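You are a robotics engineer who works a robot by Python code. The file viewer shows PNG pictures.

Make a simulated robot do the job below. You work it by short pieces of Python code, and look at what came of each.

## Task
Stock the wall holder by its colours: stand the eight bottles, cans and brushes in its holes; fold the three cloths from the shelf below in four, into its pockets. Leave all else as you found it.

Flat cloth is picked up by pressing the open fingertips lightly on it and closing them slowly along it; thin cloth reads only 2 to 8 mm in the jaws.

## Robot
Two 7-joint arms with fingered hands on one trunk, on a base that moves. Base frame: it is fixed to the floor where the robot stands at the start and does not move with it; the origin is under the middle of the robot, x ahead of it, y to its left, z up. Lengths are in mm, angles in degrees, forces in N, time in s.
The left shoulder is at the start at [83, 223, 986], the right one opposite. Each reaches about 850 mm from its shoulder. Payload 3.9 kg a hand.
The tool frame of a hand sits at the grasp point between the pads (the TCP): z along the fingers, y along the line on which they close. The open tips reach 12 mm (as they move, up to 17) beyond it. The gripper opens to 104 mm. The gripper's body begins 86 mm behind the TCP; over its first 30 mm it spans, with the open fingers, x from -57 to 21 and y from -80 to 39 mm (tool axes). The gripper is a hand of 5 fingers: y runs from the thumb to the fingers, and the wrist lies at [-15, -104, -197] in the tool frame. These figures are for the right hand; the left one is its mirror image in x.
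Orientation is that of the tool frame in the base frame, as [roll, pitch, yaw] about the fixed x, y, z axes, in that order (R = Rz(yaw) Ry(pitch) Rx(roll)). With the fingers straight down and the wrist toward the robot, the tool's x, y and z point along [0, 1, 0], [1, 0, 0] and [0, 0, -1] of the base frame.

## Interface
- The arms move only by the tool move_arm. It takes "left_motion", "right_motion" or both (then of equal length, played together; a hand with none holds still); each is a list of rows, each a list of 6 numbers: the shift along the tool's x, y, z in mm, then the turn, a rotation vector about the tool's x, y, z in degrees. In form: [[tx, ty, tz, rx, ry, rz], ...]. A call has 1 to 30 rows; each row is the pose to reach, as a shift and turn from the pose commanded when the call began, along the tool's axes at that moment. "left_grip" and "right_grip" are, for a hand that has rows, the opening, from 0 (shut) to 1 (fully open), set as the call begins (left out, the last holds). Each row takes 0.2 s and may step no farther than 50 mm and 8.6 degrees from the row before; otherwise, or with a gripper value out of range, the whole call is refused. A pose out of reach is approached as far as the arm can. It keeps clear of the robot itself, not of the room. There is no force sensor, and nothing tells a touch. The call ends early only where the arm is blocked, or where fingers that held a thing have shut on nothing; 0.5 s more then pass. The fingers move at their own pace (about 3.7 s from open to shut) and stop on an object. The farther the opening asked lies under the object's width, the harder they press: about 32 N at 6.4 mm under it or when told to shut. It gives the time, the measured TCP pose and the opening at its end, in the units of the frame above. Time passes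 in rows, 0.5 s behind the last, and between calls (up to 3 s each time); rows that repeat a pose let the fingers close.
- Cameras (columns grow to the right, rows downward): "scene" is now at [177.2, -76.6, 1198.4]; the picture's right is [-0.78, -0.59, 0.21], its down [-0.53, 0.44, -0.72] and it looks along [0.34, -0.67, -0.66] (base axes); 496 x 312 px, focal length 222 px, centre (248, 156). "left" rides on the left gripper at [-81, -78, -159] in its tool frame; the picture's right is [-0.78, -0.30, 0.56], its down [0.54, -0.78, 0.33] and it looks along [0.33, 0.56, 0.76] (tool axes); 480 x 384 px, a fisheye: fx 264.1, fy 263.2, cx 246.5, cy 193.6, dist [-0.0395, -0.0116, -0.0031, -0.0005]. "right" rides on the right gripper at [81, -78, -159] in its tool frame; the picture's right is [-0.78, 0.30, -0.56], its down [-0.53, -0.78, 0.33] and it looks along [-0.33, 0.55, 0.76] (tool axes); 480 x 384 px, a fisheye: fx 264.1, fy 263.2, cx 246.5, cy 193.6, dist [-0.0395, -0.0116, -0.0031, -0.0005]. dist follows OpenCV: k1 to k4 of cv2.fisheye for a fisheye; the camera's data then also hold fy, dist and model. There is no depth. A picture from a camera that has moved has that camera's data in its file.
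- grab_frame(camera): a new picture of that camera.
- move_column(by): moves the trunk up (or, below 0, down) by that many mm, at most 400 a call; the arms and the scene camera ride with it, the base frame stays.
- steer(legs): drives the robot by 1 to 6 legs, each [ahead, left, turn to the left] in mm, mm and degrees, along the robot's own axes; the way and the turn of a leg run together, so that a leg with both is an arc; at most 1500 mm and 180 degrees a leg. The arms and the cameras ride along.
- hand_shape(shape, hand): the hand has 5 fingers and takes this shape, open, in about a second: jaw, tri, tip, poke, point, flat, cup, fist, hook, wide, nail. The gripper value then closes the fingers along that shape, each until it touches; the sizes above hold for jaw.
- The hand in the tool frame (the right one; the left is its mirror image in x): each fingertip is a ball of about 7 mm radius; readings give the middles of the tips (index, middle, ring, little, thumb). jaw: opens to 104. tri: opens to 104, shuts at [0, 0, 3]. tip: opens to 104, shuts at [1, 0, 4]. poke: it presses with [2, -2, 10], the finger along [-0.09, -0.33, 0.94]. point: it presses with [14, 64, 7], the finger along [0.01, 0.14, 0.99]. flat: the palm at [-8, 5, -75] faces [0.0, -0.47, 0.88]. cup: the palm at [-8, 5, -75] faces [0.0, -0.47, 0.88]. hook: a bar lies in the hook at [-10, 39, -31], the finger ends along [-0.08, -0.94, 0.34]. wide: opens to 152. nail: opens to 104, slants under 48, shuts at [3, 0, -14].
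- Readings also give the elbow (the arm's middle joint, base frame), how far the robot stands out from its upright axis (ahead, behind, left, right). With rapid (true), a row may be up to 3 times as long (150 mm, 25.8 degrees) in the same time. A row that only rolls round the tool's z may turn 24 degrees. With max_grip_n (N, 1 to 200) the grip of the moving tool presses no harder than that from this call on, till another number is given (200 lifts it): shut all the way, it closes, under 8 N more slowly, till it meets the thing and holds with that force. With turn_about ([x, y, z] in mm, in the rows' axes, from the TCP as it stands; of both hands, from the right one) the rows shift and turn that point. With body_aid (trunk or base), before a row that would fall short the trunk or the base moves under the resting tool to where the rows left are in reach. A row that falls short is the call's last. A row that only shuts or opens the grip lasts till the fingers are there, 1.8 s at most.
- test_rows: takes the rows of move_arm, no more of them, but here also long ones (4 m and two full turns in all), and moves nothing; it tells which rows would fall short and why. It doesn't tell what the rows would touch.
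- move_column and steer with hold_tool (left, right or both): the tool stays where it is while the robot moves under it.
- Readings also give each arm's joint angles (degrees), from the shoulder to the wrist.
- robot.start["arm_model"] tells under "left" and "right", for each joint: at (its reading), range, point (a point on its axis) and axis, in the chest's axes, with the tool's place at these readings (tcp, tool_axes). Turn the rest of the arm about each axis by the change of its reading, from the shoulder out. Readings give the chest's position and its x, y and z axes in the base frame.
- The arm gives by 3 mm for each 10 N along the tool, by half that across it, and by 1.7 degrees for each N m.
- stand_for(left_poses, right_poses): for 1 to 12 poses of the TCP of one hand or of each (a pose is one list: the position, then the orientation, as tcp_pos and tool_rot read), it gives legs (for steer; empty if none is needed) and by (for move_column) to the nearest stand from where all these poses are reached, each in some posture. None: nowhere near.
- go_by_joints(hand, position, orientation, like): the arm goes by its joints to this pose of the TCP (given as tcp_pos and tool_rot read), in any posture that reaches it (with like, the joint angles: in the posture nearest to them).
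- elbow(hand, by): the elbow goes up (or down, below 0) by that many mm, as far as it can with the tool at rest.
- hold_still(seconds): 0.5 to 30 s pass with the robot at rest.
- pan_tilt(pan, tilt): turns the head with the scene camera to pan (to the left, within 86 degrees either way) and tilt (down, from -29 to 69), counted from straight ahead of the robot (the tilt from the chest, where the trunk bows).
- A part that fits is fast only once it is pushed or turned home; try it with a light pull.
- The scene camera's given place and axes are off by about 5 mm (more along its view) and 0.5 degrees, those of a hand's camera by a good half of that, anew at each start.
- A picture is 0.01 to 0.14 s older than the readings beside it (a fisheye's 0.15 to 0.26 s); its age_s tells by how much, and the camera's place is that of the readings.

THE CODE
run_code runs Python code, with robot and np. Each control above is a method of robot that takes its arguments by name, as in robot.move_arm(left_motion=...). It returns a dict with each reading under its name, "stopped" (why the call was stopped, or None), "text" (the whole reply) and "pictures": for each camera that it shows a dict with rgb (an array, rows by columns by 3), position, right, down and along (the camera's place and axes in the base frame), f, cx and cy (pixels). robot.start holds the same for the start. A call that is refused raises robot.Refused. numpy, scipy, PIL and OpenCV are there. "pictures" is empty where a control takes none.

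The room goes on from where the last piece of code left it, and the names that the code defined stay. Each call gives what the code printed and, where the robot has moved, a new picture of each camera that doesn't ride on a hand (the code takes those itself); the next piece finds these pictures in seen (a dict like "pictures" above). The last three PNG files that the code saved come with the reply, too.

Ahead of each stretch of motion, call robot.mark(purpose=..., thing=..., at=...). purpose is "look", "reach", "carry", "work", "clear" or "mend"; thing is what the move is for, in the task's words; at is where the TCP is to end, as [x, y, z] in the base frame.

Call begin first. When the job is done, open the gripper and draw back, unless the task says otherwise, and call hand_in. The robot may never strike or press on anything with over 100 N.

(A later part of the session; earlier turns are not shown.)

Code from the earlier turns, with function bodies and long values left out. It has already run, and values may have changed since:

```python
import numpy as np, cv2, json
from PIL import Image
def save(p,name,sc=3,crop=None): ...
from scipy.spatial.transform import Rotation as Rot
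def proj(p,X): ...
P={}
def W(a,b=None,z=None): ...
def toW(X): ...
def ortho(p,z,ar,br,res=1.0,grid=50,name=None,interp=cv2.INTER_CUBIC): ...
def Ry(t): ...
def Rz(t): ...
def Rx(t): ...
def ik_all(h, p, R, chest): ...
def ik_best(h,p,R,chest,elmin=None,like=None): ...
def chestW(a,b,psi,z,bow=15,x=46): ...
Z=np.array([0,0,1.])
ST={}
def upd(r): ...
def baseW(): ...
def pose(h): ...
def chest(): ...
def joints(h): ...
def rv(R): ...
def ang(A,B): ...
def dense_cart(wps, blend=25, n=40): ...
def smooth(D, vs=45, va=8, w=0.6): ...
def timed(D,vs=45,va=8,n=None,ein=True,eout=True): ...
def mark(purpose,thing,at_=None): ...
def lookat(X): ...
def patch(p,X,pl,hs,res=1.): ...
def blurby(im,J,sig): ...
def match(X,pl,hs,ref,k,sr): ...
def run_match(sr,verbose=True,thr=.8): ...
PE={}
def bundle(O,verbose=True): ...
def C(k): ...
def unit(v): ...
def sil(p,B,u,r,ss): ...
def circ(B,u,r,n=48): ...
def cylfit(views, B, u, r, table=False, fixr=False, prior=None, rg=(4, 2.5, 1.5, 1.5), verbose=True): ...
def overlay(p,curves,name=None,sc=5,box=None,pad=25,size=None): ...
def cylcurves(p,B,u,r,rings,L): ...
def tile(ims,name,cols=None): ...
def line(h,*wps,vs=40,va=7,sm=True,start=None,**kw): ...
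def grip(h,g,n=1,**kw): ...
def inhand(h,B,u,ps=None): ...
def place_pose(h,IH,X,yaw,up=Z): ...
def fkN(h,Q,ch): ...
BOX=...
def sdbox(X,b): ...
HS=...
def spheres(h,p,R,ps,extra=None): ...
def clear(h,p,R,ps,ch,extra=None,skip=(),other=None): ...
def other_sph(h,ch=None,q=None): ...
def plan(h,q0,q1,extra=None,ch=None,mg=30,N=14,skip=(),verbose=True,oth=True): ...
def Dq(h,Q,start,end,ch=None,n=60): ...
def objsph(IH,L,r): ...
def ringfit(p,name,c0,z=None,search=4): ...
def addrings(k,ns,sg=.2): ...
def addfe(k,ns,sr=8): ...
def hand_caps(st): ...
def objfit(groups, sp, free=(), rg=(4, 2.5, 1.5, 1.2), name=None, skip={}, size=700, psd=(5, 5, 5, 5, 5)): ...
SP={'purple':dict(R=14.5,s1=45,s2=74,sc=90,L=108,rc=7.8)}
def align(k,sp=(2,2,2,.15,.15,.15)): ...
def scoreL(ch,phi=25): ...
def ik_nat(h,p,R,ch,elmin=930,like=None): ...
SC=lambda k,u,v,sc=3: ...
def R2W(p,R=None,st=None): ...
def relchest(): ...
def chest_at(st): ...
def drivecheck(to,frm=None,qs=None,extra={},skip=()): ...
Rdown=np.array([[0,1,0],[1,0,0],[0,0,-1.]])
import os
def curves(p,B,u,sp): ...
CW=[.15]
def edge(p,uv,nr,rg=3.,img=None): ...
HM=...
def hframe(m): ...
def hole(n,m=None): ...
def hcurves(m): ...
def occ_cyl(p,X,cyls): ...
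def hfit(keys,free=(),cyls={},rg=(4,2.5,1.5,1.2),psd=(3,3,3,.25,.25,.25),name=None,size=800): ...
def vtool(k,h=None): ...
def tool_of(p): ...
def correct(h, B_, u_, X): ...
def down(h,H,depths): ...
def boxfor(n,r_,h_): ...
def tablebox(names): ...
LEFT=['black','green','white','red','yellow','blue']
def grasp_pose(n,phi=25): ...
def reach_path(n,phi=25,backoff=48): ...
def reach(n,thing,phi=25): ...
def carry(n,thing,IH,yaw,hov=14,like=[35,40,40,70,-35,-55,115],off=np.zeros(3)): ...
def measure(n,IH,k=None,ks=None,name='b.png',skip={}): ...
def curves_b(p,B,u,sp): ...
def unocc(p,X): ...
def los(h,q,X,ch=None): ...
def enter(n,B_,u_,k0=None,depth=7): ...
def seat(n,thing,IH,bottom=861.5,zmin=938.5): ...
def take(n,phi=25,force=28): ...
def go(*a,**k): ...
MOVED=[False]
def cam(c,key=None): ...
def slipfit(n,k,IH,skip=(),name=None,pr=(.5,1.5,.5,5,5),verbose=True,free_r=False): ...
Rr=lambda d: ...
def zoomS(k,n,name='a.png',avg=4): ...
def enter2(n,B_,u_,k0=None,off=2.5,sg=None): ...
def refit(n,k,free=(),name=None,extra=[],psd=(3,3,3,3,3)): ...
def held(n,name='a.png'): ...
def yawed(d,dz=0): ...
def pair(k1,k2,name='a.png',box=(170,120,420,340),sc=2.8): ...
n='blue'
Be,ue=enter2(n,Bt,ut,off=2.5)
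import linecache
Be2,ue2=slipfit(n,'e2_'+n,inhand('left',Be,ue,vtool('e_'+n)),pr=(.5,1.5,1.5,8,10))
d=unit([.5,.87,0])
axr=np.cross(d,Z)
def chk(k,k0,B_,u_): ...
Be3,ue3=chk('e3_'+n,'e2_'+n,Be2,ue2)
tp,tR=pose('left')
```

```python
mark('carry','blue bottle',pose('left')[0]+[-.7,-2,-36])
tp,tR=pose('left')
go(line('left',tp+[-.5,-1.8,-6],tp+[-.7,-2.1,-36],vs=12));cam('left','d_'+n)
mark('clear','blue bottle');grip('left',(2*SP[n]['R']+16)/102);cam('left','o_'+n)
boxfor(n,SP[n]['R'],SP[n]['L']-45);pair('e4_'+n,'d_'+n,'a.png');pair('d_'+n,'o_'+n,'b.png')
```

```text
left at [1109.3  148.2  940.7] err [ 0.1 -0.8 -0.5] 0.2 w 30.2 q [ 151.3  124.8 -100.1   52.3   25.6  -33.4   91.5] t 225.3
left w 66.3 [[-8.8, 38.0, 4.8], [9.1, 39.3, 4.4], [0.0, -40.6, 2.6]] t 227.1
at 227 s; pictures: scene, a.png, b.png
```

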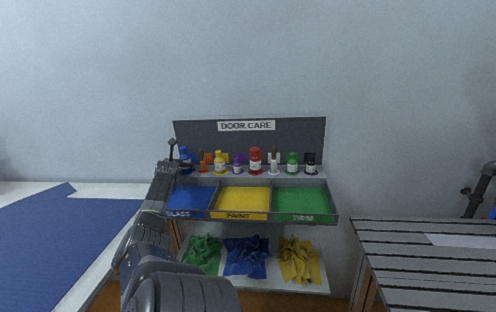

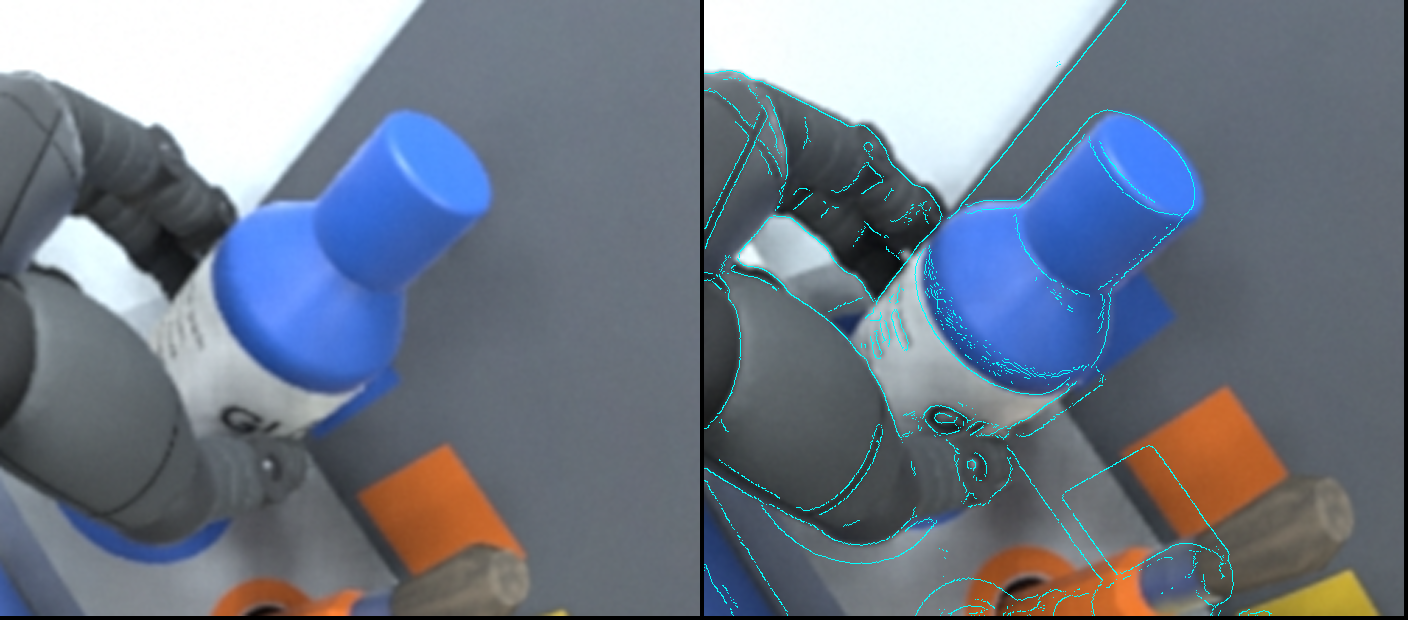

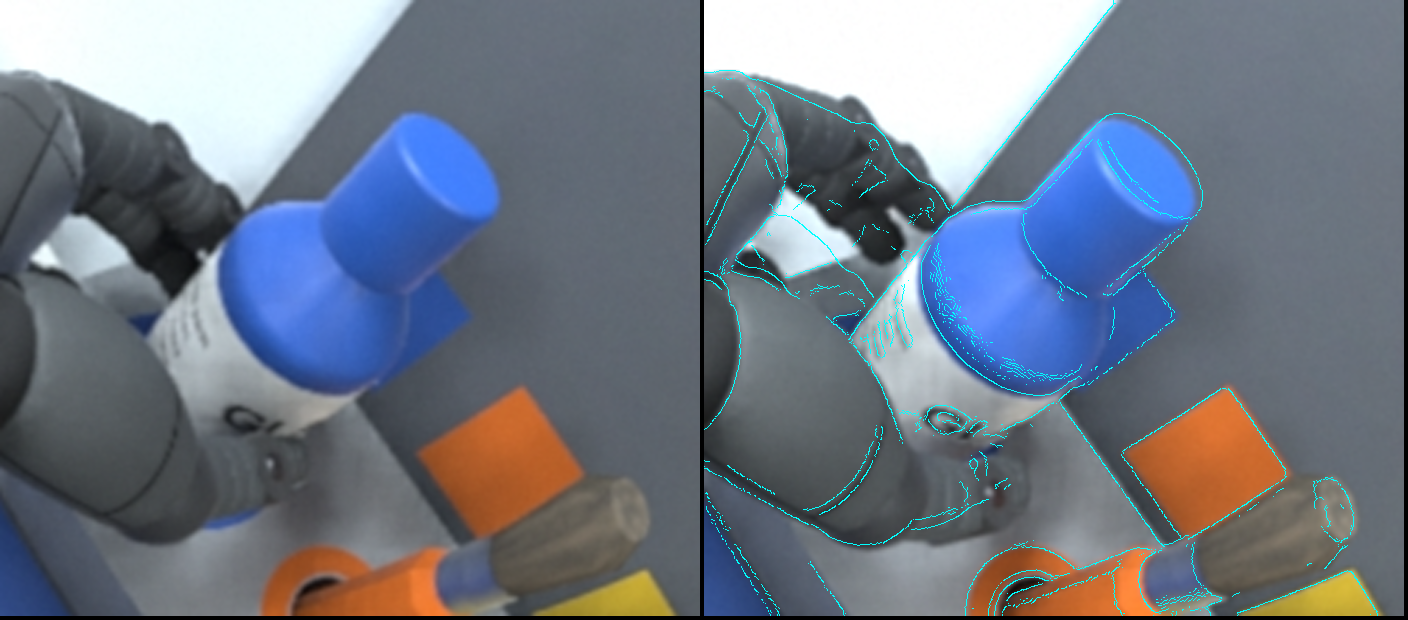

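```python
import time
print(Rdown)
# pictures that see the shelf best
X=np.array([[870,-120,565],[870,80,565],[870,-340,565]]);L=[]
for k,p in P.items():
    try:
        q=C(k);uv=proj(q,W(X));d=np.linalg.norm(X-toW(q['position']),axis=1);h,w=q['rgb'].shape[:2]
        fr=(W(X)-q['position'])@np.array(q['along'])>0
        ok=(uv[:,0]>10)&(uv[:,0]<w-10)&(uv[:,1]>10)&(uv[:,1]<h-10)&fr
        if ok.any() and toW(q['position'])[0]<850:L.append((round(d[ok].min()/q['f'],2),k,toW(q['position']).round(),ok))
    except Exception as e: pass
for x in sorted(L,key=lambda x:x[0])[:12]:print(x)
```

```text
[[ 0.  1.  0.]
 [ 1.  0.  0.]
 [ 0.  0. -1.]]
(np.float64(2.2), 'l13', array([ 773.,  170., 1132.]), array([ True,  True,  True]))
(np.float64(2.92), 'l0', array([ 438.,   34., 1202.]), array([ True,  True, False]))
(np.float64(3.05), 'r5', array([ 727., -565., 1326.]), array([False, False,  True]))
(np.float64(3.05), 'r6', array([ 727., -564., 1326.]), array([False, False,  True]))
(np.float64(3.08), 'r0', array([ 358., -294., 1196.]), array([ True,  True,  True]))
(np.float64(3.34), 'l4', array([ 438.,   33., 1331.]), array([ True,  True,  True]))
(np.float64(3.47), 'r4', array([ 358., -294., 1325.]), array([ True,  True,  True]))
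(np.float64(4.13), 's1', array([ 203.,   42., 1196.]), array([ True,  True,  True]))
(np.float64(4.2), 's2', array([ 181.,   98., 1196.]), array([False,  True, False]))
(np.float64(4.22), 's0', array([ 185.,  -12., 1200.]), array([ True,  True,  True]))
(np.float64(4.48), 'ps_black', array([ 289., -258., 1370.]), array([ True,  True,  True]))
(np.float64(4.48), 'ps_green', array([ 289., -258., 1371.]), array([ True,  True,  True]))
at 227 s; pictures: none, as the robot has not moved
```

```python
ims=[]
for k in ('l13','l0','l4','r0'):
    ims.append(ortho(C(k),560,(790,1130),(-470,230),res=.9,grid=100))
tile(ims,'a.png',2)
ims=[]
for k in ('l13','l0'):
    q=C(k);uv=proj(q,W(np.array([[820,220,560],[820,-450,560],[1100,220,600],[1100,-450,600]])));x0,y0=np.maximum(uv.min(0).astype(int)-10,0);x1,y1=uv.max(0).astype(int)+10
    im=q['rgb'][y0:y1,x0:x1];s=780/max(im.shape[:2]);ims.append(cv2.resize(im,None,fx=s,fy=s,interpolation=cv2.INTER_CUBIC))
tile(ims,'b.png',2)
```

```text
at 227 s; pictures: a.png, b.png
```

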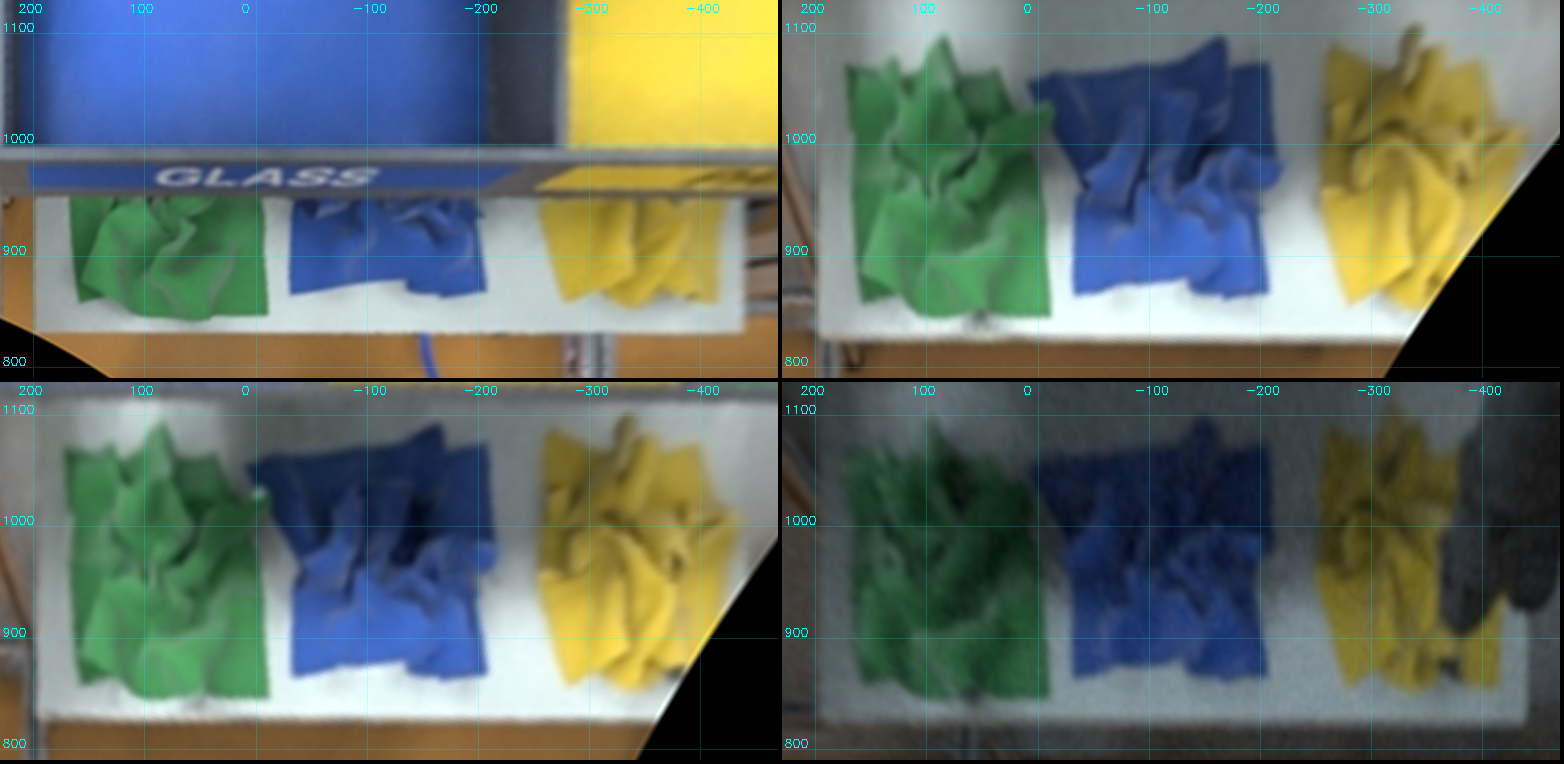

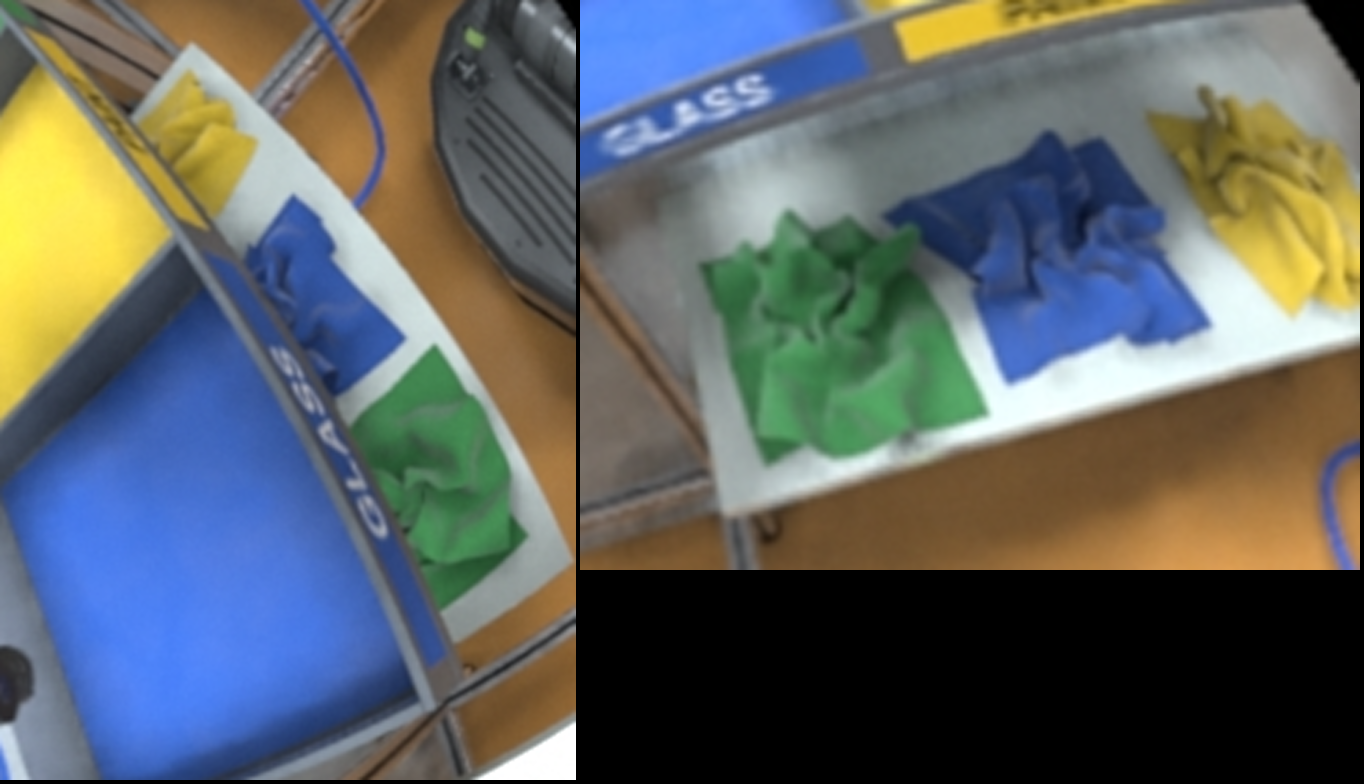

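```python
def Rh(h,head=0,yaw=40,pitch=0,roll=0):
    # fingers down; head: direction the pair of hands faces (wall frame); yaw: wrists outward; pitch>0: fingers forward; roll>0: wrists lean outward
    s=1 if h=='right' else -1
    return Rz(np.radians(head))@Ry(np.radians(-pitch))@Rx(np.radians(s*roll))@Rz(np.radians(s*yaw))@Rdown
print(Rh('right',0,0,20,0)[:,2],Rh('right',0,0,0,20)[:,2],Rh('right',0,40)[:,1],HS)
def fam(h,p,R,ch,step=3,mgmin=5):
    r=ik_all(h,np.array(p,float),R,ch)
    if r is None: print('   none');return
    Q,el,mg=r;c,Rc=ch;ec=(el-c)@Rc;sg=1 if h=='left' else -1
    k=(mg>mgmin)&(Q[:,1]<92)&(Q[:,5]<20)&(sg*ec[:,1]>170)
    for q,e,m in list(zip(Q[k],el[k],mg[k]))[::step]: print('   ',q.round(),e.round(),round(m))
for a in (360,430,500):
    ch=chestW(a,-120,0,1133,4.3,-7)
    for z in (572,700):
        print(a,z);fam('left',[885,-52,z],Rh('left'),ch)
print(joints('right'),pose('right')[0],chest()[0])
```

```text
[ 0.3  0.  -0.9] [ 0.   0.3 -0.9] [0.8 0.6 0. ] [[   0.    0.    0.   12.]
 [   0.   38.    0.   14.]
 [   0.  -38.    0.   12.]
 [   0.   35.  -50.   22.]
 [ -35.   15.  -60.   26.]
 [   0.  -45.  -50.   18.]
 [ -15.  -25. -100.   42.]
 [ -15.  -65. -145.   45.]
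 [ -15. -104. -197.   52.]
 [  88.  -84. -170.   32.]]
360 572
    [ 24.  -7.  -4.  62.  19. -52. -43.] [520.  63. 831.] 16
    [ 26.   2. -19.  62.  27. -49. -32.] [529. 108. 832.] 25
    [ 30.   9. -36.  62.  34. -44. -20.] [547. 148. 844.] 32
    [ 36.  16. -53.  62.  41. -38.  -9.] [571. 179. 865.] 39
    [ 44.  20. -71.  62.  46. -31.   4.] [599. 200. 894.] 43
    [ 54.  22. -90.  62.  49. -24.  17.] [629. 207. 927.] 45
    [  63.   20. -109.   62.   47.  -17.   36.] [657. 200. 962.] 38
    [  71.   16. -127.   62.   32.  -11.   67.] [681. 180. 994.] 20
    [  60.   21. -103.   62. -131.   19. -151.] [648. 204. 950.] 21
    [  69.   18. -121.   62. -140.   13. -126.] [674. 188. 984.] 24
360 700
    [ 24.  -8.  -5.  86.  14. -75. -34.] [520.  57. 832.] 15
    [ 26.   3. -18.  86.  23. -71. -22.] [533. 118. 834.] 26
    [ 32.  14. -33.  86.  32. -65. -10.] [554. 174. 853.] 37
    [ 40.  23. -49.  86.  39. -58.   2.] [581. 219. 887.] 46
    [ 51.  29. -67.  86.  45. -49.  14.] [611. 248. 932.] 52
    [ 64.  32. -88.  86.  49. -40.  26.] [642. 260. 985.] 55
    [  78.   30. -109.   86.   50.  -31.   41.] [ 671.  252. 1040.] 38
    [  89.   24. -128.   86.   45.  -21.   60.] [ 695.  226. 1091.] 19
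    [  93.   22. -133.   86. -140.   18. -110.] [ 701.  214. 1107.] 14
430 572
    [ 11.  -6.  -7.  79.  18. -56. -40.] [517.  69. 809.] 17
    [ 13.   5. -21.  79.  23. -52. -26.] [531. 125. 810.] 28
    [ 19.  14. -36.  79.  27. -47. -12.] [556. 175. 824.] 37
    [ 27.  22. -53.  79.  30. -41.   3.] [591. 215. 849.] 45
    [ 37.  27. -72.  79.  30. -35.  20.] [631. 239. 883.] 50
    [ 50.  29. -92.  79.  27. -29.  40.] [673. 247. 922.] 52
    [  62.   27. -112.   79.   19.  -25.   64.] [712. 236. 963.] 35
    [  72.   21. -130.   79.    5.  -22.   94.] [ 746.  208. 1002.] 17
430 700
    [ 12.  -7.  -8. 102.  13. -79. -32.] [526.  62. 811.] 16
    [ 15.   6. -20. 102.  21. -74. -18.] [543. 132. 813.] 29
    [ 21.  18. -33. 102.  27. -69.  -4.] [571. 195. 834.] 41
    [ 31.  28. -49. 102.  32. -61.  10.] [607. 246. 871.] 42
    [ 44.  35. -68. 102.  35. -53.  24.] [647. 278. 921.] 42
    [ 61.  38. -90. 102.  36. -45.  40.] [688. 289. 980.] 42
    [  77.   35. -112.  102.   33.  -37.   58.] [ 726.  278. 1040.] 35
    [  91.   28. -131.  102.   24.  -30.   81.] [ 756.  246. 1098.] 16
500 572
    [ -2.  -8.  -6.  92.  15. -57. -42.] [515.  57. 806.] 15
    [  0.   4. -19.  92.  18. -53. -27.] [529. 123. 802.] 27
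    [  6.  15. -33.  92.  20. -49. -10.] [558. 182. 812.] 38
    [ 15.  25. -49.  92.  20. -44.   7.] [599. 230. 834.] 48
    [ 27.  32. -67.  92.  18. -40.  26.] [649. 261. 866.] 52
    [ 41.  34. -88.  92.  13. -36.  47.] [701. 273. 905.] 52
    [  56.   32. -109.   92.    6.  -34.   70.] [753. 264. 947.] 38
    [  68.   26. -128.   92.   -2.  -33.   95.] [797. 236. 987.] 19
500 700
    [  0.  -5. -11. 115.  12. -80. -29.] [530.  72. 804.] 18
    [  5.   9. -22. 115.  18. -75. -14.] [553. 148. 805.] 29
    [ 12.  22. -34. 115.  22. -70.   1.] [588. 215. 826.] 29
    [ 23.  32. -50. 115.  25. -64.  17.] [634. 268. 864.] 29
    [ 38.  40. -70. 115.  26. -57.  33.] [685. 300. 915.] 29
    [ 57.  42. -93. 115.  24. -50.  51.] [737. 309. 975.] 29
    [  76.   38. -116.  115.   20.  -45.   71.] [ 784.  294. 1037.] 29
    [  90.   30. -134.  115.   12.  -40.   93.] [ 821.  256. 1096.] 13
[ 89.1 112.6 -54.2 121.5 100.4 -78.6  13.3] [-100.4 -710.7 1089.3] [ 183.  -226.8 1133.1]
at 227 s; pictures: none, as the robot has not moved
```

```python
BOX['wbrush']=BOX['white'];BOX['white']=BOX.pop('wtable');BOX.pop('t_blue',None);LEFT[:]=[]
print(BOX.keys())
S_SH=np.array([372,-125,0.])
tp,tR=pose('left');nn=unit([tR[0,2],tR[1,2],0]);back=(tp-nn*55+[0,0,25],tR);ch=chest()
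H0=(np.array([770,30,960.]),Rh('left',0,35,25))
qb=ik_best('left',*back,ch,like=joints('left'))[0]
r=ik_all('left',*H0,ch);Q,el,mg=r;k=(mg>8)&(el[:,2]>950)&(Q[:,5]<0)&(Q[:,0]>30)
for q,e,m in list(zip(Q[k],el[k],mg[k]))[::3]: print(q.round(),e.round(),round(m))
print('end');fam('left',*H0,chestW(*S_SH,1133,4.3,-7))
lg=drivecheck(S_SH)
```

```text
dict_keys(['slot', 'holder', 'step', 'wall', 'white', 'shelf', 'cart', 'door', 'purple', 'orange', 'black', 'green', 'red', 'yellow', 'blue', 'wbrush'])
[ 154.   51.   68.  122.  -70.  -96. -163.] [ 679. -122. 1301.] 9
end
   none
leg [102.8, 200.6, 63.3] min clear L,R,base,torso [-28. 147.  41.  85.] at [0 0 1 2]
at 227 s; pictures: none, as the robot has not moved
```

```python
def best(h,p,R,ch,elmin=0):
    r=ik_all(h,np.array(p,float),R,ch)
    if r is None: return -1,None,None
    Q,el,mg=r;c,Rc=ch;ec=(el-c)@Rc;sg=1 if h=='left' else -1
    k=(Q[:,1]<85)&(Q[:,5]<20)&((sg*ec[:,1]>190)|(ec[:,0]>220))&(el[:,2]>elmin)&(np.abs(Q[:,4])<120)
    if not k.any(): return -1,None,None
    i=np.argmax(mg[k]);return mg[k][i],Q[k][i],el[k][i]
ch=chestW(0,0,0,1133,4.3,-7)
for y in (125,60):
  for pitch in (0,25,50,75):
    print('y',y,'pitch',pitch,' x=',list(range(350,851,50)))
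    for z in (1200,1100,1000,900,810,700,600):
        print('  %4d'%z,[int(best('left',[x,y,z],Rh('left',0,35,pitch),ch)[0]) for x in range(350,851,50)])
```

```text
y 125 pitch 0  x= [350, 400, 450, 500, 550, 600, 650, 700, 750, 800, 850]
  1200 [26, 34, 35, 38, 41, 41, 38, -1, -1, -1, -1]
  1100 [12, 21, 30, 41, 50, 50, 48, 31, -1, -1, -1]
  1000 [3, 13, 23, 34, 46, 55, 52, 42, -1, -1, -1]
   900 [2, 12, 22, 33, 45, 59, 52, 43, -1, -1, -1]
   810 [7, 16, 26, 37, 49, 58, 50, 38, -1, -1, -1]
   700 [20, 29, 38, 49, 59, 52, 43, -1, -1, -1, -1]
   600 [38, 45, 54, 57, 51, 42, -1, -1, -1, -1, -1]
y 125 pitch 25  x= [350, 400, 450, 500, 550, 600, 650, 700, 750, 800, 850]
  1200 [7, 14, 22, 31, 41, 52, 56, 50, 38, -1, -1]
  1100 [-1, 2, 11, 21, 31, 42, 55, 55, 46, 19, -1]
  1000 [-1, -1, 6, 16, 27, 39, 51, 57, 48, 30, -1]
   900 [-1, -1, 9, 19, 29, 41, 53, 56, 47, 25, -1]
   810 [1, 8, 17, 26, 36, 47, 59, 52, 43, -1, -1]
   700 [19, 25, 32, 41, 51, 58, 52, 44, -1, -1, -1]
   600 [39, 45, 52, 59, 54, 48, 39, -1, -1, -1, -1]
y 125 pitch 50  x= [350, 400, 450, 500, 550, 600, 650, 700, 750, 800, 850]
  1200 [-1, -1, 4, 13, 23, 33, 45, 57, 53, 45, -1]
  1100 [-1, -1, -1, 7, 17, 28, 40, 52, 56, 48, 27]
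  1000 [-1, -1, -1, 8, 18, 29, 40, 53, 56, 47, 25]
   900 [-1, 0, 7, 16, 25, 35, 47, 59, 52, 43, -1]
   810 [9, 14, 20, 28, 36, 46, 58, 54, 46, 25, -1]
   700 [31, 35, 40, 47, 56, 56, 51, 43, -1, -1, -1]
   600 [55, 59, 57, 54, 49, 40, 21, -1, -1, -1, -1]
y 125 pitch 75  x= [350, 400, 450, 500, 550, 600, 650, 700, 750, 800, 850]
  1200 [-1, -1, -1, 5, 15, 26, 37, 50, 57, 49, 35]
  1100 [-1, -1, -1, 6, 16, 26, 38, 50, 57, 49, 34]
  1000 [-1, -1, 5, 13, 22, 32, 44, 56, 54, 46, 13]
   900 [8, 13, 19, 26, 35, 44, 55, 55, 48, 29, -1]
   810 [26, 30, 35, 42, 50, 59, 54, 47, 31, -1, -1]
   700 [47, 49, 52, 55, 51, 46, 34, -1, -1, -1, -1]
   600 [35, 39, 42, 34, -1, -1, -1, -1, -1, -1, -1]
y 60 pitch 0  x= [350, 400, 450, 500, 550, 600, 650, 700, 750, 800, 850]
  1200 [28, 34, 36, 38, 41, 41, 31, -1, -1, -1, -1]
  1100 [14, 23, 33, 43, 49, 48, 40, 25, -1, -1, -1]
  1000 [6, 15, 26, 37, 49, 51, 44, 34, -1, -1, -1]
   900 [5, 14, 25, 36, 48, 51, 44, 35, -1, -1, -1]
   810 [10, 19, 29, 40, 52, 49, 42, 31, -1, -1, -1]
   700 [23, 31, 40, 51, 50, 44, 35, -1, -1, -1, -1]
   600 [40, 48, 53, 48, 43, 34, -1, -1, -1, -1, -1]
y 60 pitch 25  x= [350, 400, 450, 500, 550, 600, 650, 700, 750, 800, 850]
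  1200 [10, 17, 24, 33, 43, 52, 49, 42, 31, -1, -1]
  1100 [-1, 5, 14, 23, 33, 45, 53, 46, 38, -1, -1]
  1000 [-1, 0, 9, 19, 29, 41, 54, 48, 41, 24, -1]
   900 [-1, 2, 11, 21, 31, 43, 53, 47, 39, 17, -1]
   810 [4, 11, 19, 28, 38, 50, 51, 44, 35, -1, -1]
   700 [22, 27, 35, 43, 53, 50, 44, 36, -1, -1, -1]
   600 [41, 47, 54, 51, 46, 40, 32, -1, -1, -1, -1]
y 60 pitch 50  x= [350, 400, 450, 500, 550, 600, 650, 700, 750, 800, 850]
  1200 [-1, 0, 7, 16, 25, 36, 47, 52, 45, 37, -1]
  1100 [-1, -1, 1, 10, 20, 30, 42, 54, 48, 40, 20]
  1000 [-1, -1, 2, 11, 21, 31, 43, 53, 47, 39, 17]
   900 [-1, 3, 10, 18, 28, 38, 49, 51, 44, 35, -1]
   810 [11, 16, 23, 30, 39, 48, 52, 46, 38, 17, -1]
   700 [33, 37, 43, 50, 52, 48, 43, 35, -1, -1, -1]
   600 [53, 51, 49, 46, 41, 35, 13, -1, -1, -1, -1]
y 60 pitch 75  x= [350, 400, 450, 500, 550, 600, 650, 700, 750, 800, 850]
  1200 [-1, -1, -1, 8, 18, 28, 40, 52, 49, 42, 29]
  1100 [-1, -1, -1, 9, 18, 29, 40, 52, 49, 41, 29]
  1000 [-1, 0, 8, 16, 25, 35, 46, 52, 46, 38, -1]
   900 [11, 15, 21, 29, 37, 47, 52, 47, 40, 27, -1]
   810 [28, 32, 38, 44, 52, 51, 46, 39, 27, -1, -1]
   700 [47, 51, 50, 47, 44, 38, 29, -1, -1, -1, -1]
   600 [38, 38, 35, 29, -1, -1, -1, -1, -1, -1, -1]
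at 227 s; pictures: none, as the robot has not moved
```

```python
S_SH=np.array([300,-125,0.]);ch=chest()
H0=(np.array([790,0,930.]),Rh('left',0,20,10))
r=ik_all('left',*H0,ch);Q,el,mg=r;k=(mg>8)&(el[:,2]>930)&(Q[:,5]<0)
for q,e,m in list(zip(Q[k],el[k],mg[k]))[::3]: print(q.round(),e.round(),round(m))
print('end');fam('left',*H0,chestW(*S_SH,1133,4.3,-7))
pl=line('left',back,(np.array([900,110,975.]),Rot.from_matrix([back[1],H0[1]]).mean().as_matrix()),H0,vs=46,va=8)
print(len(pl),ang(back[1],H0[1]));go(pl,test=True)
```

```text
[ 157.   42.   80.  123.  -69.  -67. -145.] [ 656. -148. 1338.] 13
[ 136.   44.   84.  123.  -63.  -82. -138.] [ 691. -198. 1281.] 21
[ 115.   45.   89.  123.  -56.  -96. -130.] [ 712. -232. 1208.] 19
[-44.  21.  96. 123.  64. -80.  -5.] [422. 102. 933.] 21
[ -23.  138. -100.  123.  -69.  -67. -145.] [ 656. -148. 1338.] 9
[ -44.  136.  -96.  123.  -63.  -82. -138.] [ 691. -198. 1281.] 11
end
    [  32.   -5.   -7.  123.    5. -105.   -9.] [504.  71. 852.] 10
    [  36.   10.  -17.  123.   17. -102.    7.] [517. 152. 864.] 13
    [ 42.  24. -29. 123.  27. -96.  23.] [530. 226. 901.] 19
    [ 52.  37. -44. 123.  35. -88.  37.] [543. 284. 959.] 21
    [ 68.  46. -64. 123.  41. -77.  50.] [ 554.  322. 1033.] 21
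    [ 90.  49. -90. 123.  44. -66.  62.] [ 561.  335. 1115.] 21
    [ 112.   46. -116.  123.   45.  -55.   75.] [ 564.  322. 1197.] 21
    [ 129.   37. -136.  123.   43.  -43.   91.] [ 564.  285. 1271.] 11
17 104.72827679306378
left hand would fall short: row 12, 13, 14, 15, 16, 17 (row 12: joint 1, 2 at its end (1 is at the shoulder); short by 25.0 mm and 8.0 degrees; another posture of the arm reaches the last pose; with body_aid the robot looks for a place from which the rows are in reach)
left fingertips at the last pose, as now bent (base frame): [[767.0, -302.0, 930.0], [778.0, -288.0, 932.0], [745.0, -244.0, 986.0], [749.0, -234.0, 991.0], [712.0, -244.0, 920.0]]
at 227 s; pictures: scene
```

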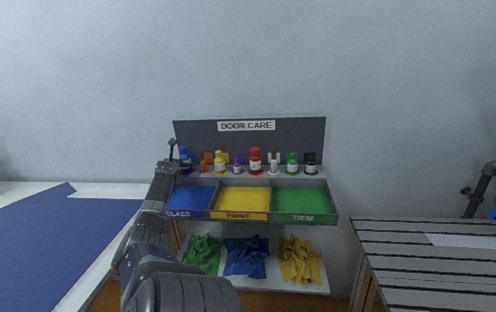

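```python
H0=R2W([490,250,975],Rh('left',0,25,0));print(H0[0])
fam('left',*H0,ch)
qh=ik_nat('left',*H0,ch,elmin=960,like=np.array([90,35,-90,115,50,-65,55]))[0]
Q=plan('left',qb,qh,mg=50)
D=smooth(dense_cart([(tp,tR),back],n=8)[:-1]+Dq('left',Q,back,H0),w=.5);pl=timed(D,47,8.2);print(len(pl))
for p,R in pl[::2]:print(p.round(),R[:,2].round(2))
go(pl,test=True);lg=drivecheck(S_SH,qs={'left':qh})
```

```text
[ 632.4 -561.3  975. ]
    [  46.   28.   -6.  112.   47. -109.    2.] [ 633. -277.  928.] 6
    [ 50.  42. -19. 112.  58. -97.  11.] [ 680. -232.  972.] 18
    [ 60.  55. -37. 112.  67. -83.  18.] [ 713. -196. 1033.] 32
    [ 83.  64. -68. 112.  76. -69.  23.] [ 729. -173. 1106.] 32
    [ 116.   64. -109.  112.   83.  -53.   27.] [ 725. -165. 1183.] 32
    [ 140.   56. -141.  112.   92.  -38.   27.] [ 704. -172. 1258.] 6
cost 37
   [1057.  168.  965.] [145. 134. -91.  69.  28. -42.  89.] 17
   [969.  30. 987.] [124. 133. -88.  95.  46. -74.  77.] 78
   [ 908. -130. 1000.] [114. 126. -88. 110.  59. -77.  65.] 92
   [ 836. -287. 1000.] [106. 111. -87. 118.  69. -74.  53.] 91
   [ 743. -431.  990.] [100.  90. -84. 119.  76. -69.  40.] 120
   [ 633. -562.  975.] [ 94.  65. -81. 112.  78. -64.  25.] 161
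26
[1095.  154.  949.] [ 0.8 -0.3 -0.5]
[1034.  146.  970.] [ 0.8 -0.3 -0.6]
[999.  94. 979.] [ 0.6 -0.4 -0.7]
[969.  28. 989.] [ 0.4 -0.4 -0.8]
[942. -42. 996.] [ 0.2 -0.3 -0.9]
[ 915. -114. 1001.] [ 0.1 -0.3 -0.9]
[ 886. -184. 1002.] [ 0.  -0.3 -1. ]
[ 853. -252. 1001.] [-0.  -0.2 -1. ]
[ 817. -319.  999.] [-0.1 -0.1 -1. ]
[ 776. -385.  994.] [-0.1 -0.1 -1. ]
[ 730. -448.  988.] [-0.1 -0.  -1. ]
[ 677. -512.  981.] [-0.  0. -1.]
[ 639. -554.  976.] [-0.  0. -1.]
every row is in reach
left fingertips at the last pose, as now bent (base frame): [[380.0, -777.0, 970.0], [397.0, -783.0, 971.0], [427.0, -745.0, 1032.0], [438.0, -746.0, 1037.0], [414.0, -704.0, 972.0]]
leg [38.3, 160.8, 63.3] min clear L,R,base,torso [ 66. 147.  44.  93.] at [9 0 0 2]
at 227 s; pictures: scene
```

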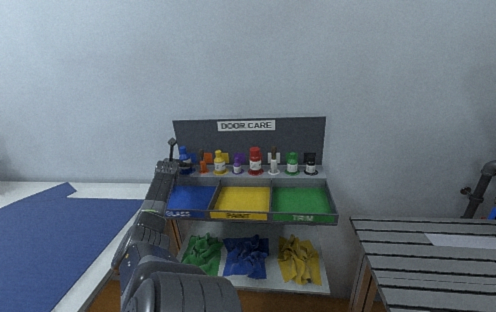

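```python
mark('clear','blue bottle',H0[0]);go(pl,lg=.45)
lg=drivecheck(S_SH);mark('reach','blue cloth',[885,-52,575]);r=upd(robot.steer(legs=[lg]));print(baseW())
pt=lookat([880,-125,690]);print(pt);upd(robot.pan_tilt(pan=0,tilt=46));MOVED[0]=True
def savg(k,n=6):
    cam('scene',k);P[k]['rgb']=np.mean([P[k]['rgb']]+[cam('scene','tmp')['rgb'] for _ in range(n)],0).round().astype(np.uint8);return C(k)
savg('c0');cam('left','cl0');save(P['c0'],'a.png',3);save(P['cl0'],'b.png',2);print(joints('left'),joints('right'),pose('left')[0],pose('right')[0])
```

```text
left at [ 631.6 -560.5  975.1] err [-0.8  0.9  0.1] 0.4 w 47.1 q [ 110.6   66.2 -101.9  112.9   82.3  -55.7   25.5] t 233.4
leg [38.3, 160.8, 63.3] min clear L,R,base,torso [ 67. 146.  44.  93.] at [9 0 0 2]
[ 299.9 -128.4    0.5]
(-0.010906411894641692, 46.38820635488162)
[ 110.6   66.1 -101.9  113.    82.2  -55.9   25.6] [ 89.  112.9 -53.9 121.6 100.7 -78.7  13.1] [784.3 125.6 975.2] [ 594.8 -597.8 1088.5]
at 239 s; pictures: scene, a.png, b.png
```

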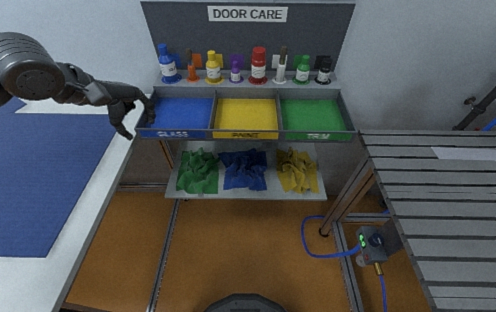

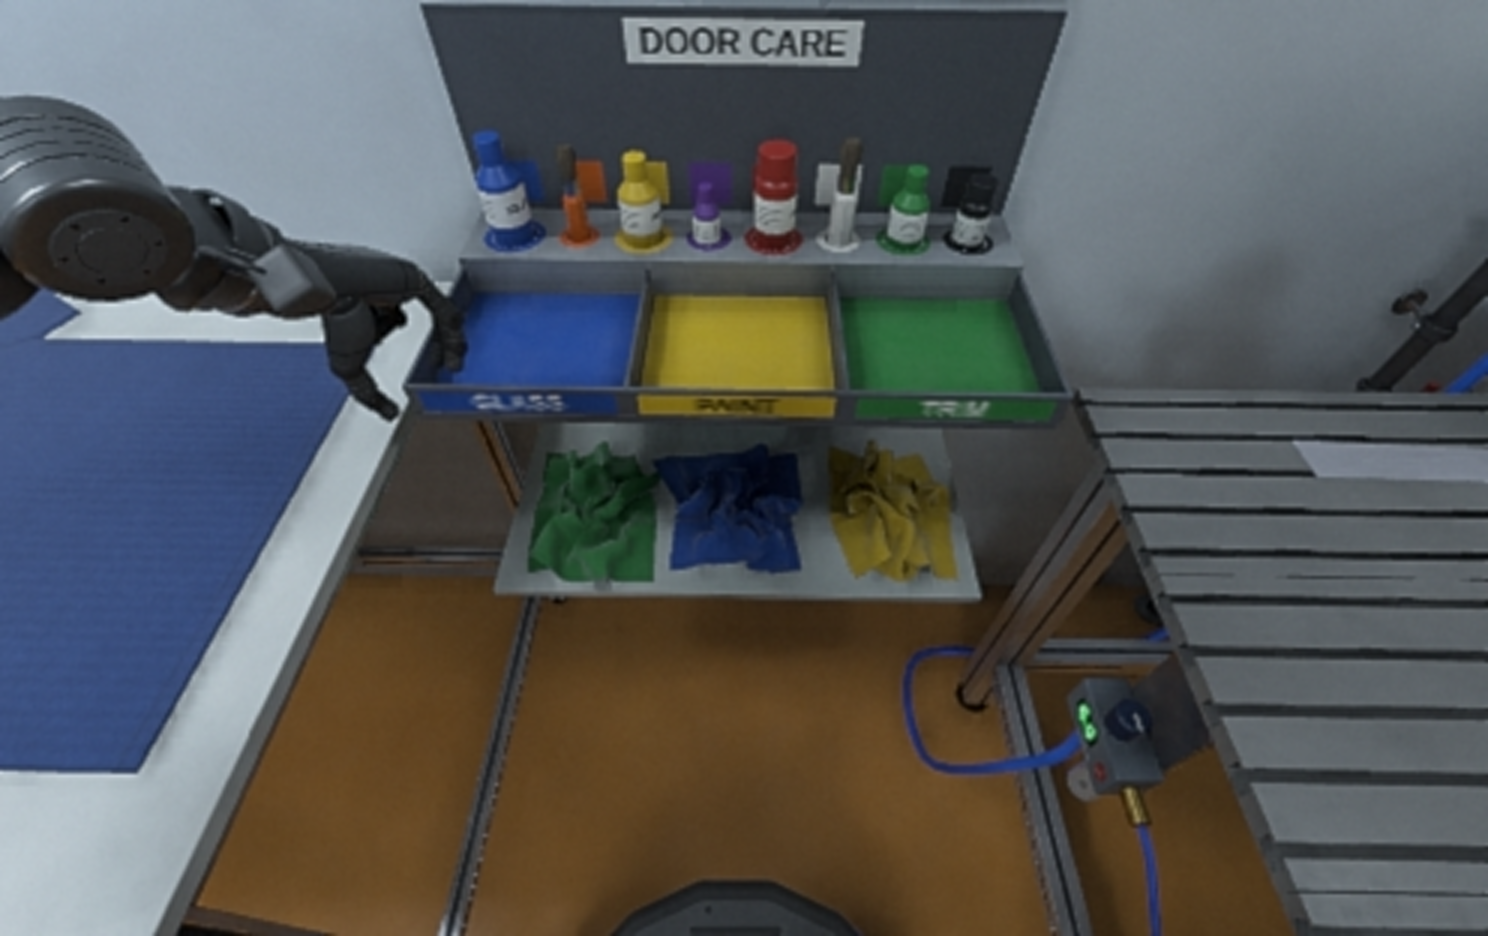

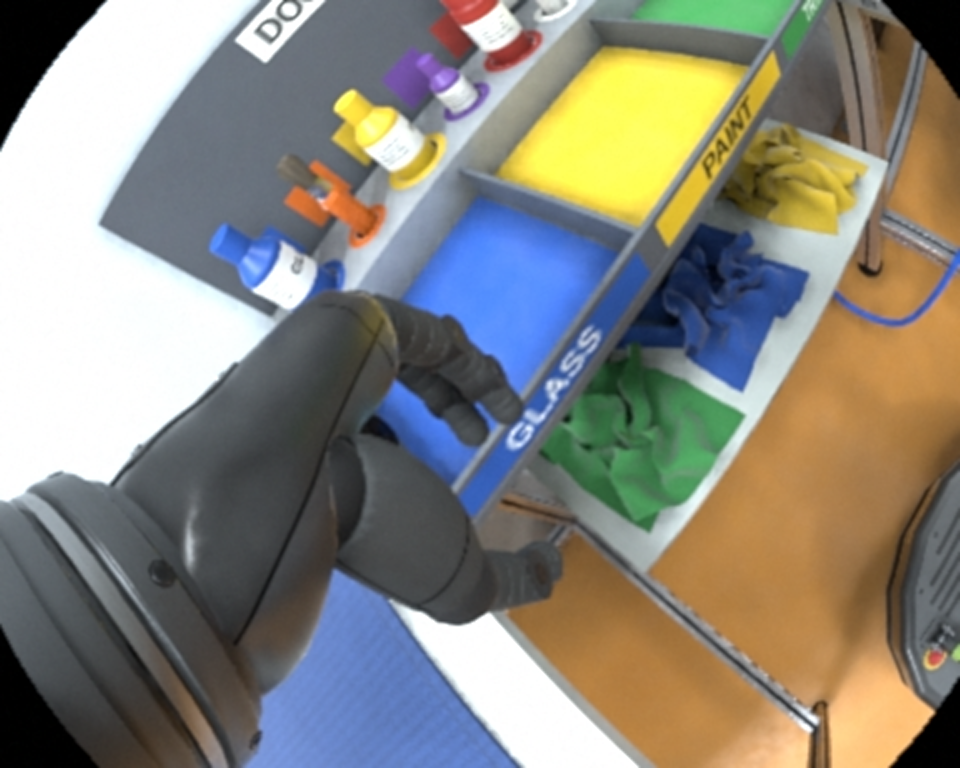

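```python
PE['c0']=PE['s19'].copy()*0;PE['cl0']=PE['l20'].copy()*0
PLC={n_:(SP[n_]['R'],SP[n_]['L']+38*('brush' in SP[n_])-42) for n_ in SP}
for k in('c0','cl0'):
    P[k]['placed']=PLC;hfit([k],psd=(6,6,3,.3,.3,.5),name='h'+k+'.png',size=700)
tile([np.array(Image.open('hc0.png')),np.array(Image.open('hcl0.png'))],'a.png');os.remove('hc0.png');os.remove('hcl0.png')
tile([ortho(C(k),560,(800,1120),(-470,230),res=.6,grid=50) for k in('c0','cl0')],'b.png',1)
print(toW(C('c0')['position']))
```

```text
c0 shift [-0.3 -2.4 -0.6] rot [ 7. -3. -5.] n 262
cl0 shift [ 0.5 -3.1  0.2] rot [-7. -4. -7.] n 174
[ 400.7 -135.6 1335.2]
at 239 s; pictures: a.png, b.png
```

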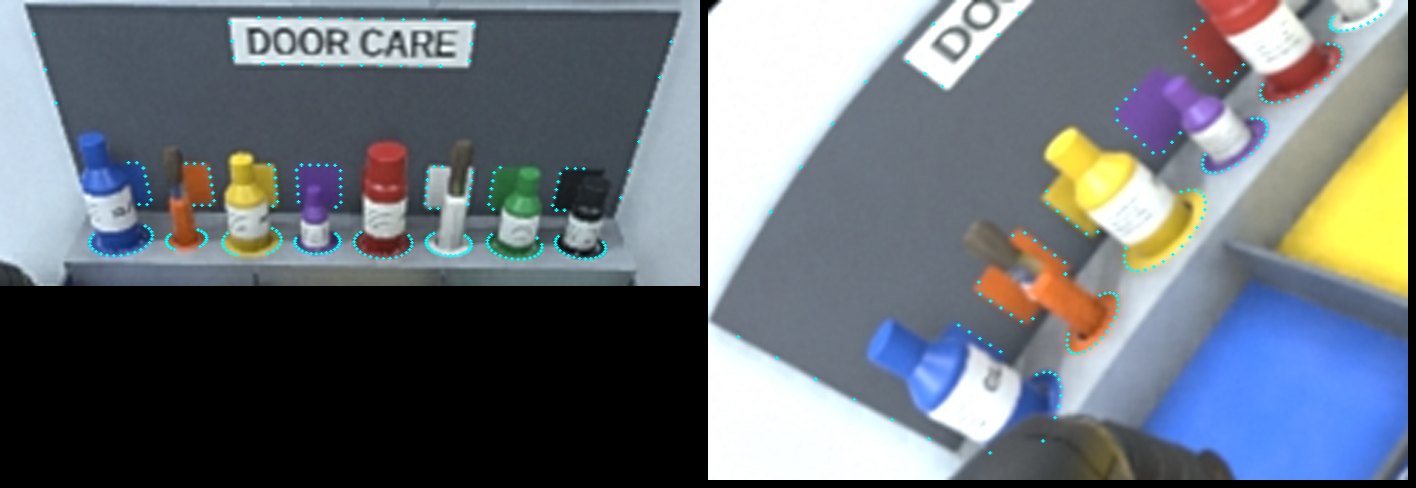

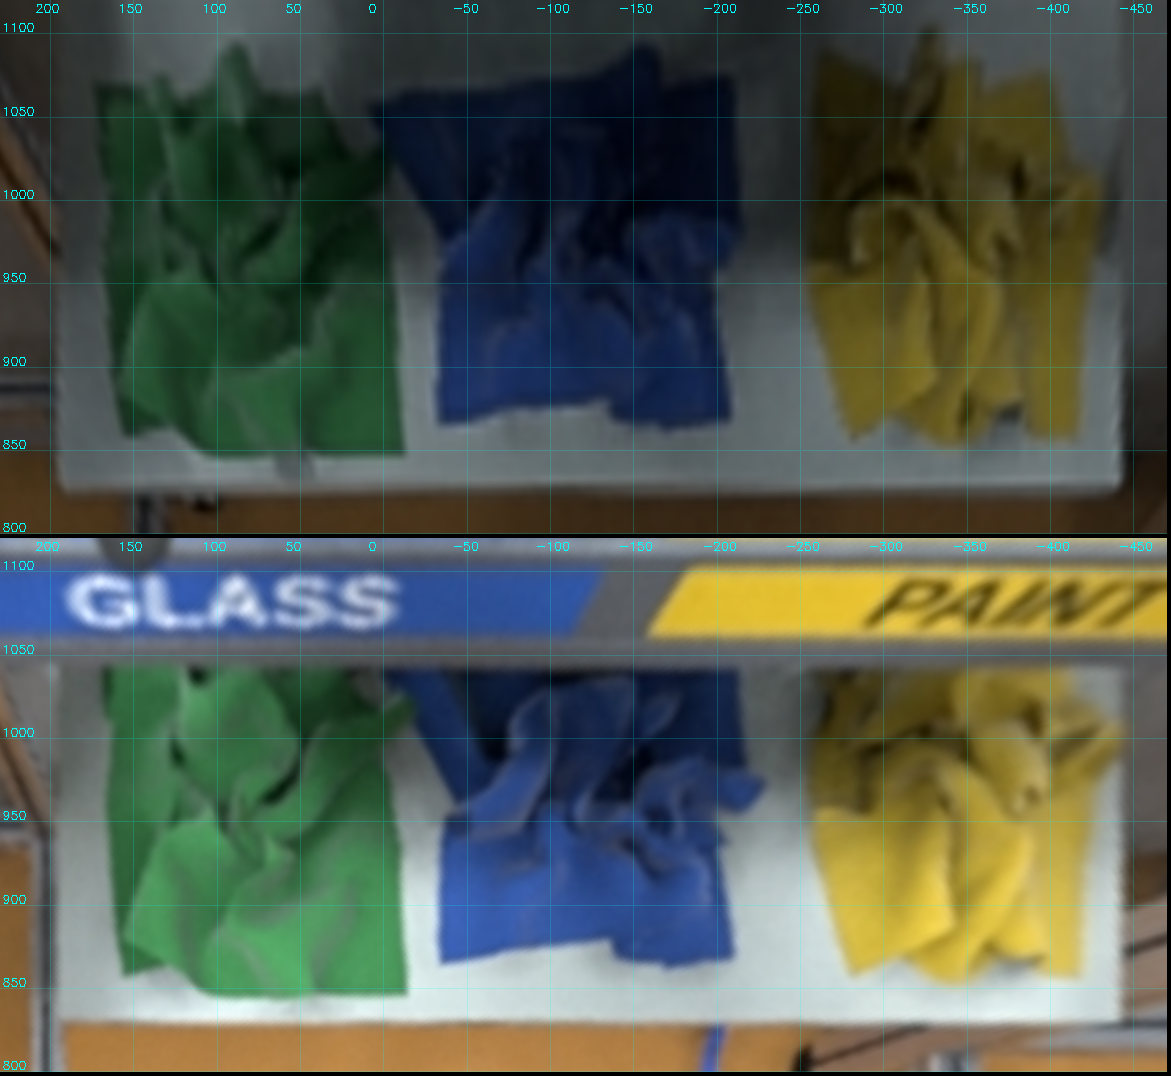

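```python
def both(DL,DR,vs=45,va=8,n=None,**kw):
    n=n or max(len(timed(DL,vs,va,**kw)),len(timed(DR,vs,va,**kw)));return timed(DL,vs,va,n=n,**kw),timed(DR,vs,va,n=n,**kw)
def handgap(pL,pR):
    o=[]
    for (p,R),(p2,R2) in zip(pL,pR):
        A=p+(HS[:,:3]*[-1,1,1])@R.T;B=p2+HS[:,:3]@R2.T;o.append((np.linalg.norm(A[:,None]-B,axis=-1)-HS[:,3][:,None]-HS[:,3]).min())
    return np.round(o).astype(int)
ch=chest()
HL=(np.array([825,-28,622.]),Rh('left',0,40));HR=(np.array([825,-212,622.]),Rh('right',0,40))
print('L');fam('left',*HL,ch);print('R');fam('right',*HR,ch)
qL=ik_nat('left',*HL,ch,elmin=880,like=np.array([50,20,-75,60,50,-35,5]))[0];qR=ik_nat('right',*HR,ch,elmin=880,like=np.array([50,20,-75,60,50,-35,5]))[0]
QL=plan('left',joints('left'),qL,mg=55,oth=None);QR=plan('right',joints('right'),qR,mg=55,oth=None)
pL,pR=both(Dq('left',QL,pose('left'),HL),Dq('right',QR,pose('right'),HR));print(len(pL),handgap(pL,pR))
go(pL,pR,test=True)
```

```text
L
    [ 23.  -9.   4.  73.  16. -65. -47.] [452.  46. 831.] 14
    [ 24.   1. -11.  73.  25. -61. -36.] [456.  99. 828.] 24
    [ 27.  11. -26.  73.  33. -55. -24.] [469. 149. 839.] 34
    [ 33.  19. -42.  73.  40. -49. -13.] [490. 192. 862.] 42
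    [ 42.  26. -60.  73.  46. -41.  -1.] [518. 224. 895.] 49
    [ 53.  29. -80.  73.  51. -33.  11.] [549. 240. 936.] 52
    [  64.   29. -101.   73.   52.  -24.   25.] [580. 240. 979.] 46
    [  75.   25. -120.   73.   46.  -16.   46.] [ 608.  224. 1021.] 27
    [  84.   19. -138.   73.   17.   -9.   91.] [ 632.  192. 1057.] 9
    [  78.   24. -127.   73. -139.   13. -123.] [ 617.  215. 1034.] 20
R
    [ 23.  -6.  -2.  73.  18. -63. -42.] [ 453. -313.  828.] 17
    [ 25.   4. -16.  73.  27. -59. -30.] [ 461. -365.  830.] 27
    [ 29.  13. -32.  73.  34. -53. -18.] [ 479. -414.  845.] 36
    [ 36.  21. -49.  73.  41. -46.  -7.] [ 504. -453.  872.] 44
    [ 45.  27. -67.  73.  46. -39.   5.] [ 534. -478.  908.] 50
    [ 57.  29. -87.  73.  50. -30.  18.] [ 566. -489.  950.] 52
    [  68.   28. -108.   73.   49.  -22.   35.] [ 597. -482.  993.] 39
    [  78.   23. -127.   73.   38.  -14.   61.] [ 623. -460. 1034.] 20
    [  72.   26. -114.   73. -133.   19. -138.] [ 606. -476. 1007.] 31
    [  81.   21. -133.   73. -151.   12. -105.] [ 631. -449. 1046.] 13
cost 6
   [784. 127. 975.] [ 111.   66. -102.  113.   82.  -56.   26.] 76
   [752.  95. 896.] [ 95.  65. -97. 117.  76. -52.  25.] 59
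   [736.  65. 818.] [ 79.  61. -92. 114.  69. -47.  23.] 57
   [745.  34. 743.] [ 66.  53. -87. 105.  62. -43.  19.] 55
   [780.   3. 677.] [ 55.  41. -81.  91.  56. -39.  14.] 58
   [826. -29. 623.] [ 49.  28. -73.  73.  50. -36.   6.] 49
cost 13
   [ 593. -596. 1090.] [ 89. 113. -54. 122. 101. -79.  13.] 236
   [ 651. -531.  990.] [ 77. 100. -61. 123.  93. -69.  15.] 171
   [ 695. -460.  887.] [ 66.  84. -67. 119.  82. -59.  16.] 90
   [ 730. -383.  785.] [ 57.  67. -71. 110.  70. -50.  15.] 62
   [ 771. -299.  693.] [ 51.  48. -73.  95.  59. -43.  13.] 55
   [ 825. -213.  622.] [ 49.  28. -74.  73.  48. -36.   9.] 48
17 [549 527 499 473 448 423 398 371 344 313 281 245 206 163 127 104  93]
every row is in reach
left fingertips at the last pose, as now bent (base frame): [[774.0, -340.0, 618.0], [788.0, -331.0, 618.0], [784.0, -291.0, 677.0], [793.0, -284.0, 683.0], [750.0, -282.0, 619.0]]
right fingertips at the last pose, as now bent (base frame): [[729.0, -462.0, 617.0], [735.0, -479.0, 617.0], [704.0, -507.0, 677.0], [706.0, -518.0, 683.0], [671.0, -493.0, 619.0]]
at 239 s; pictures: scene
```

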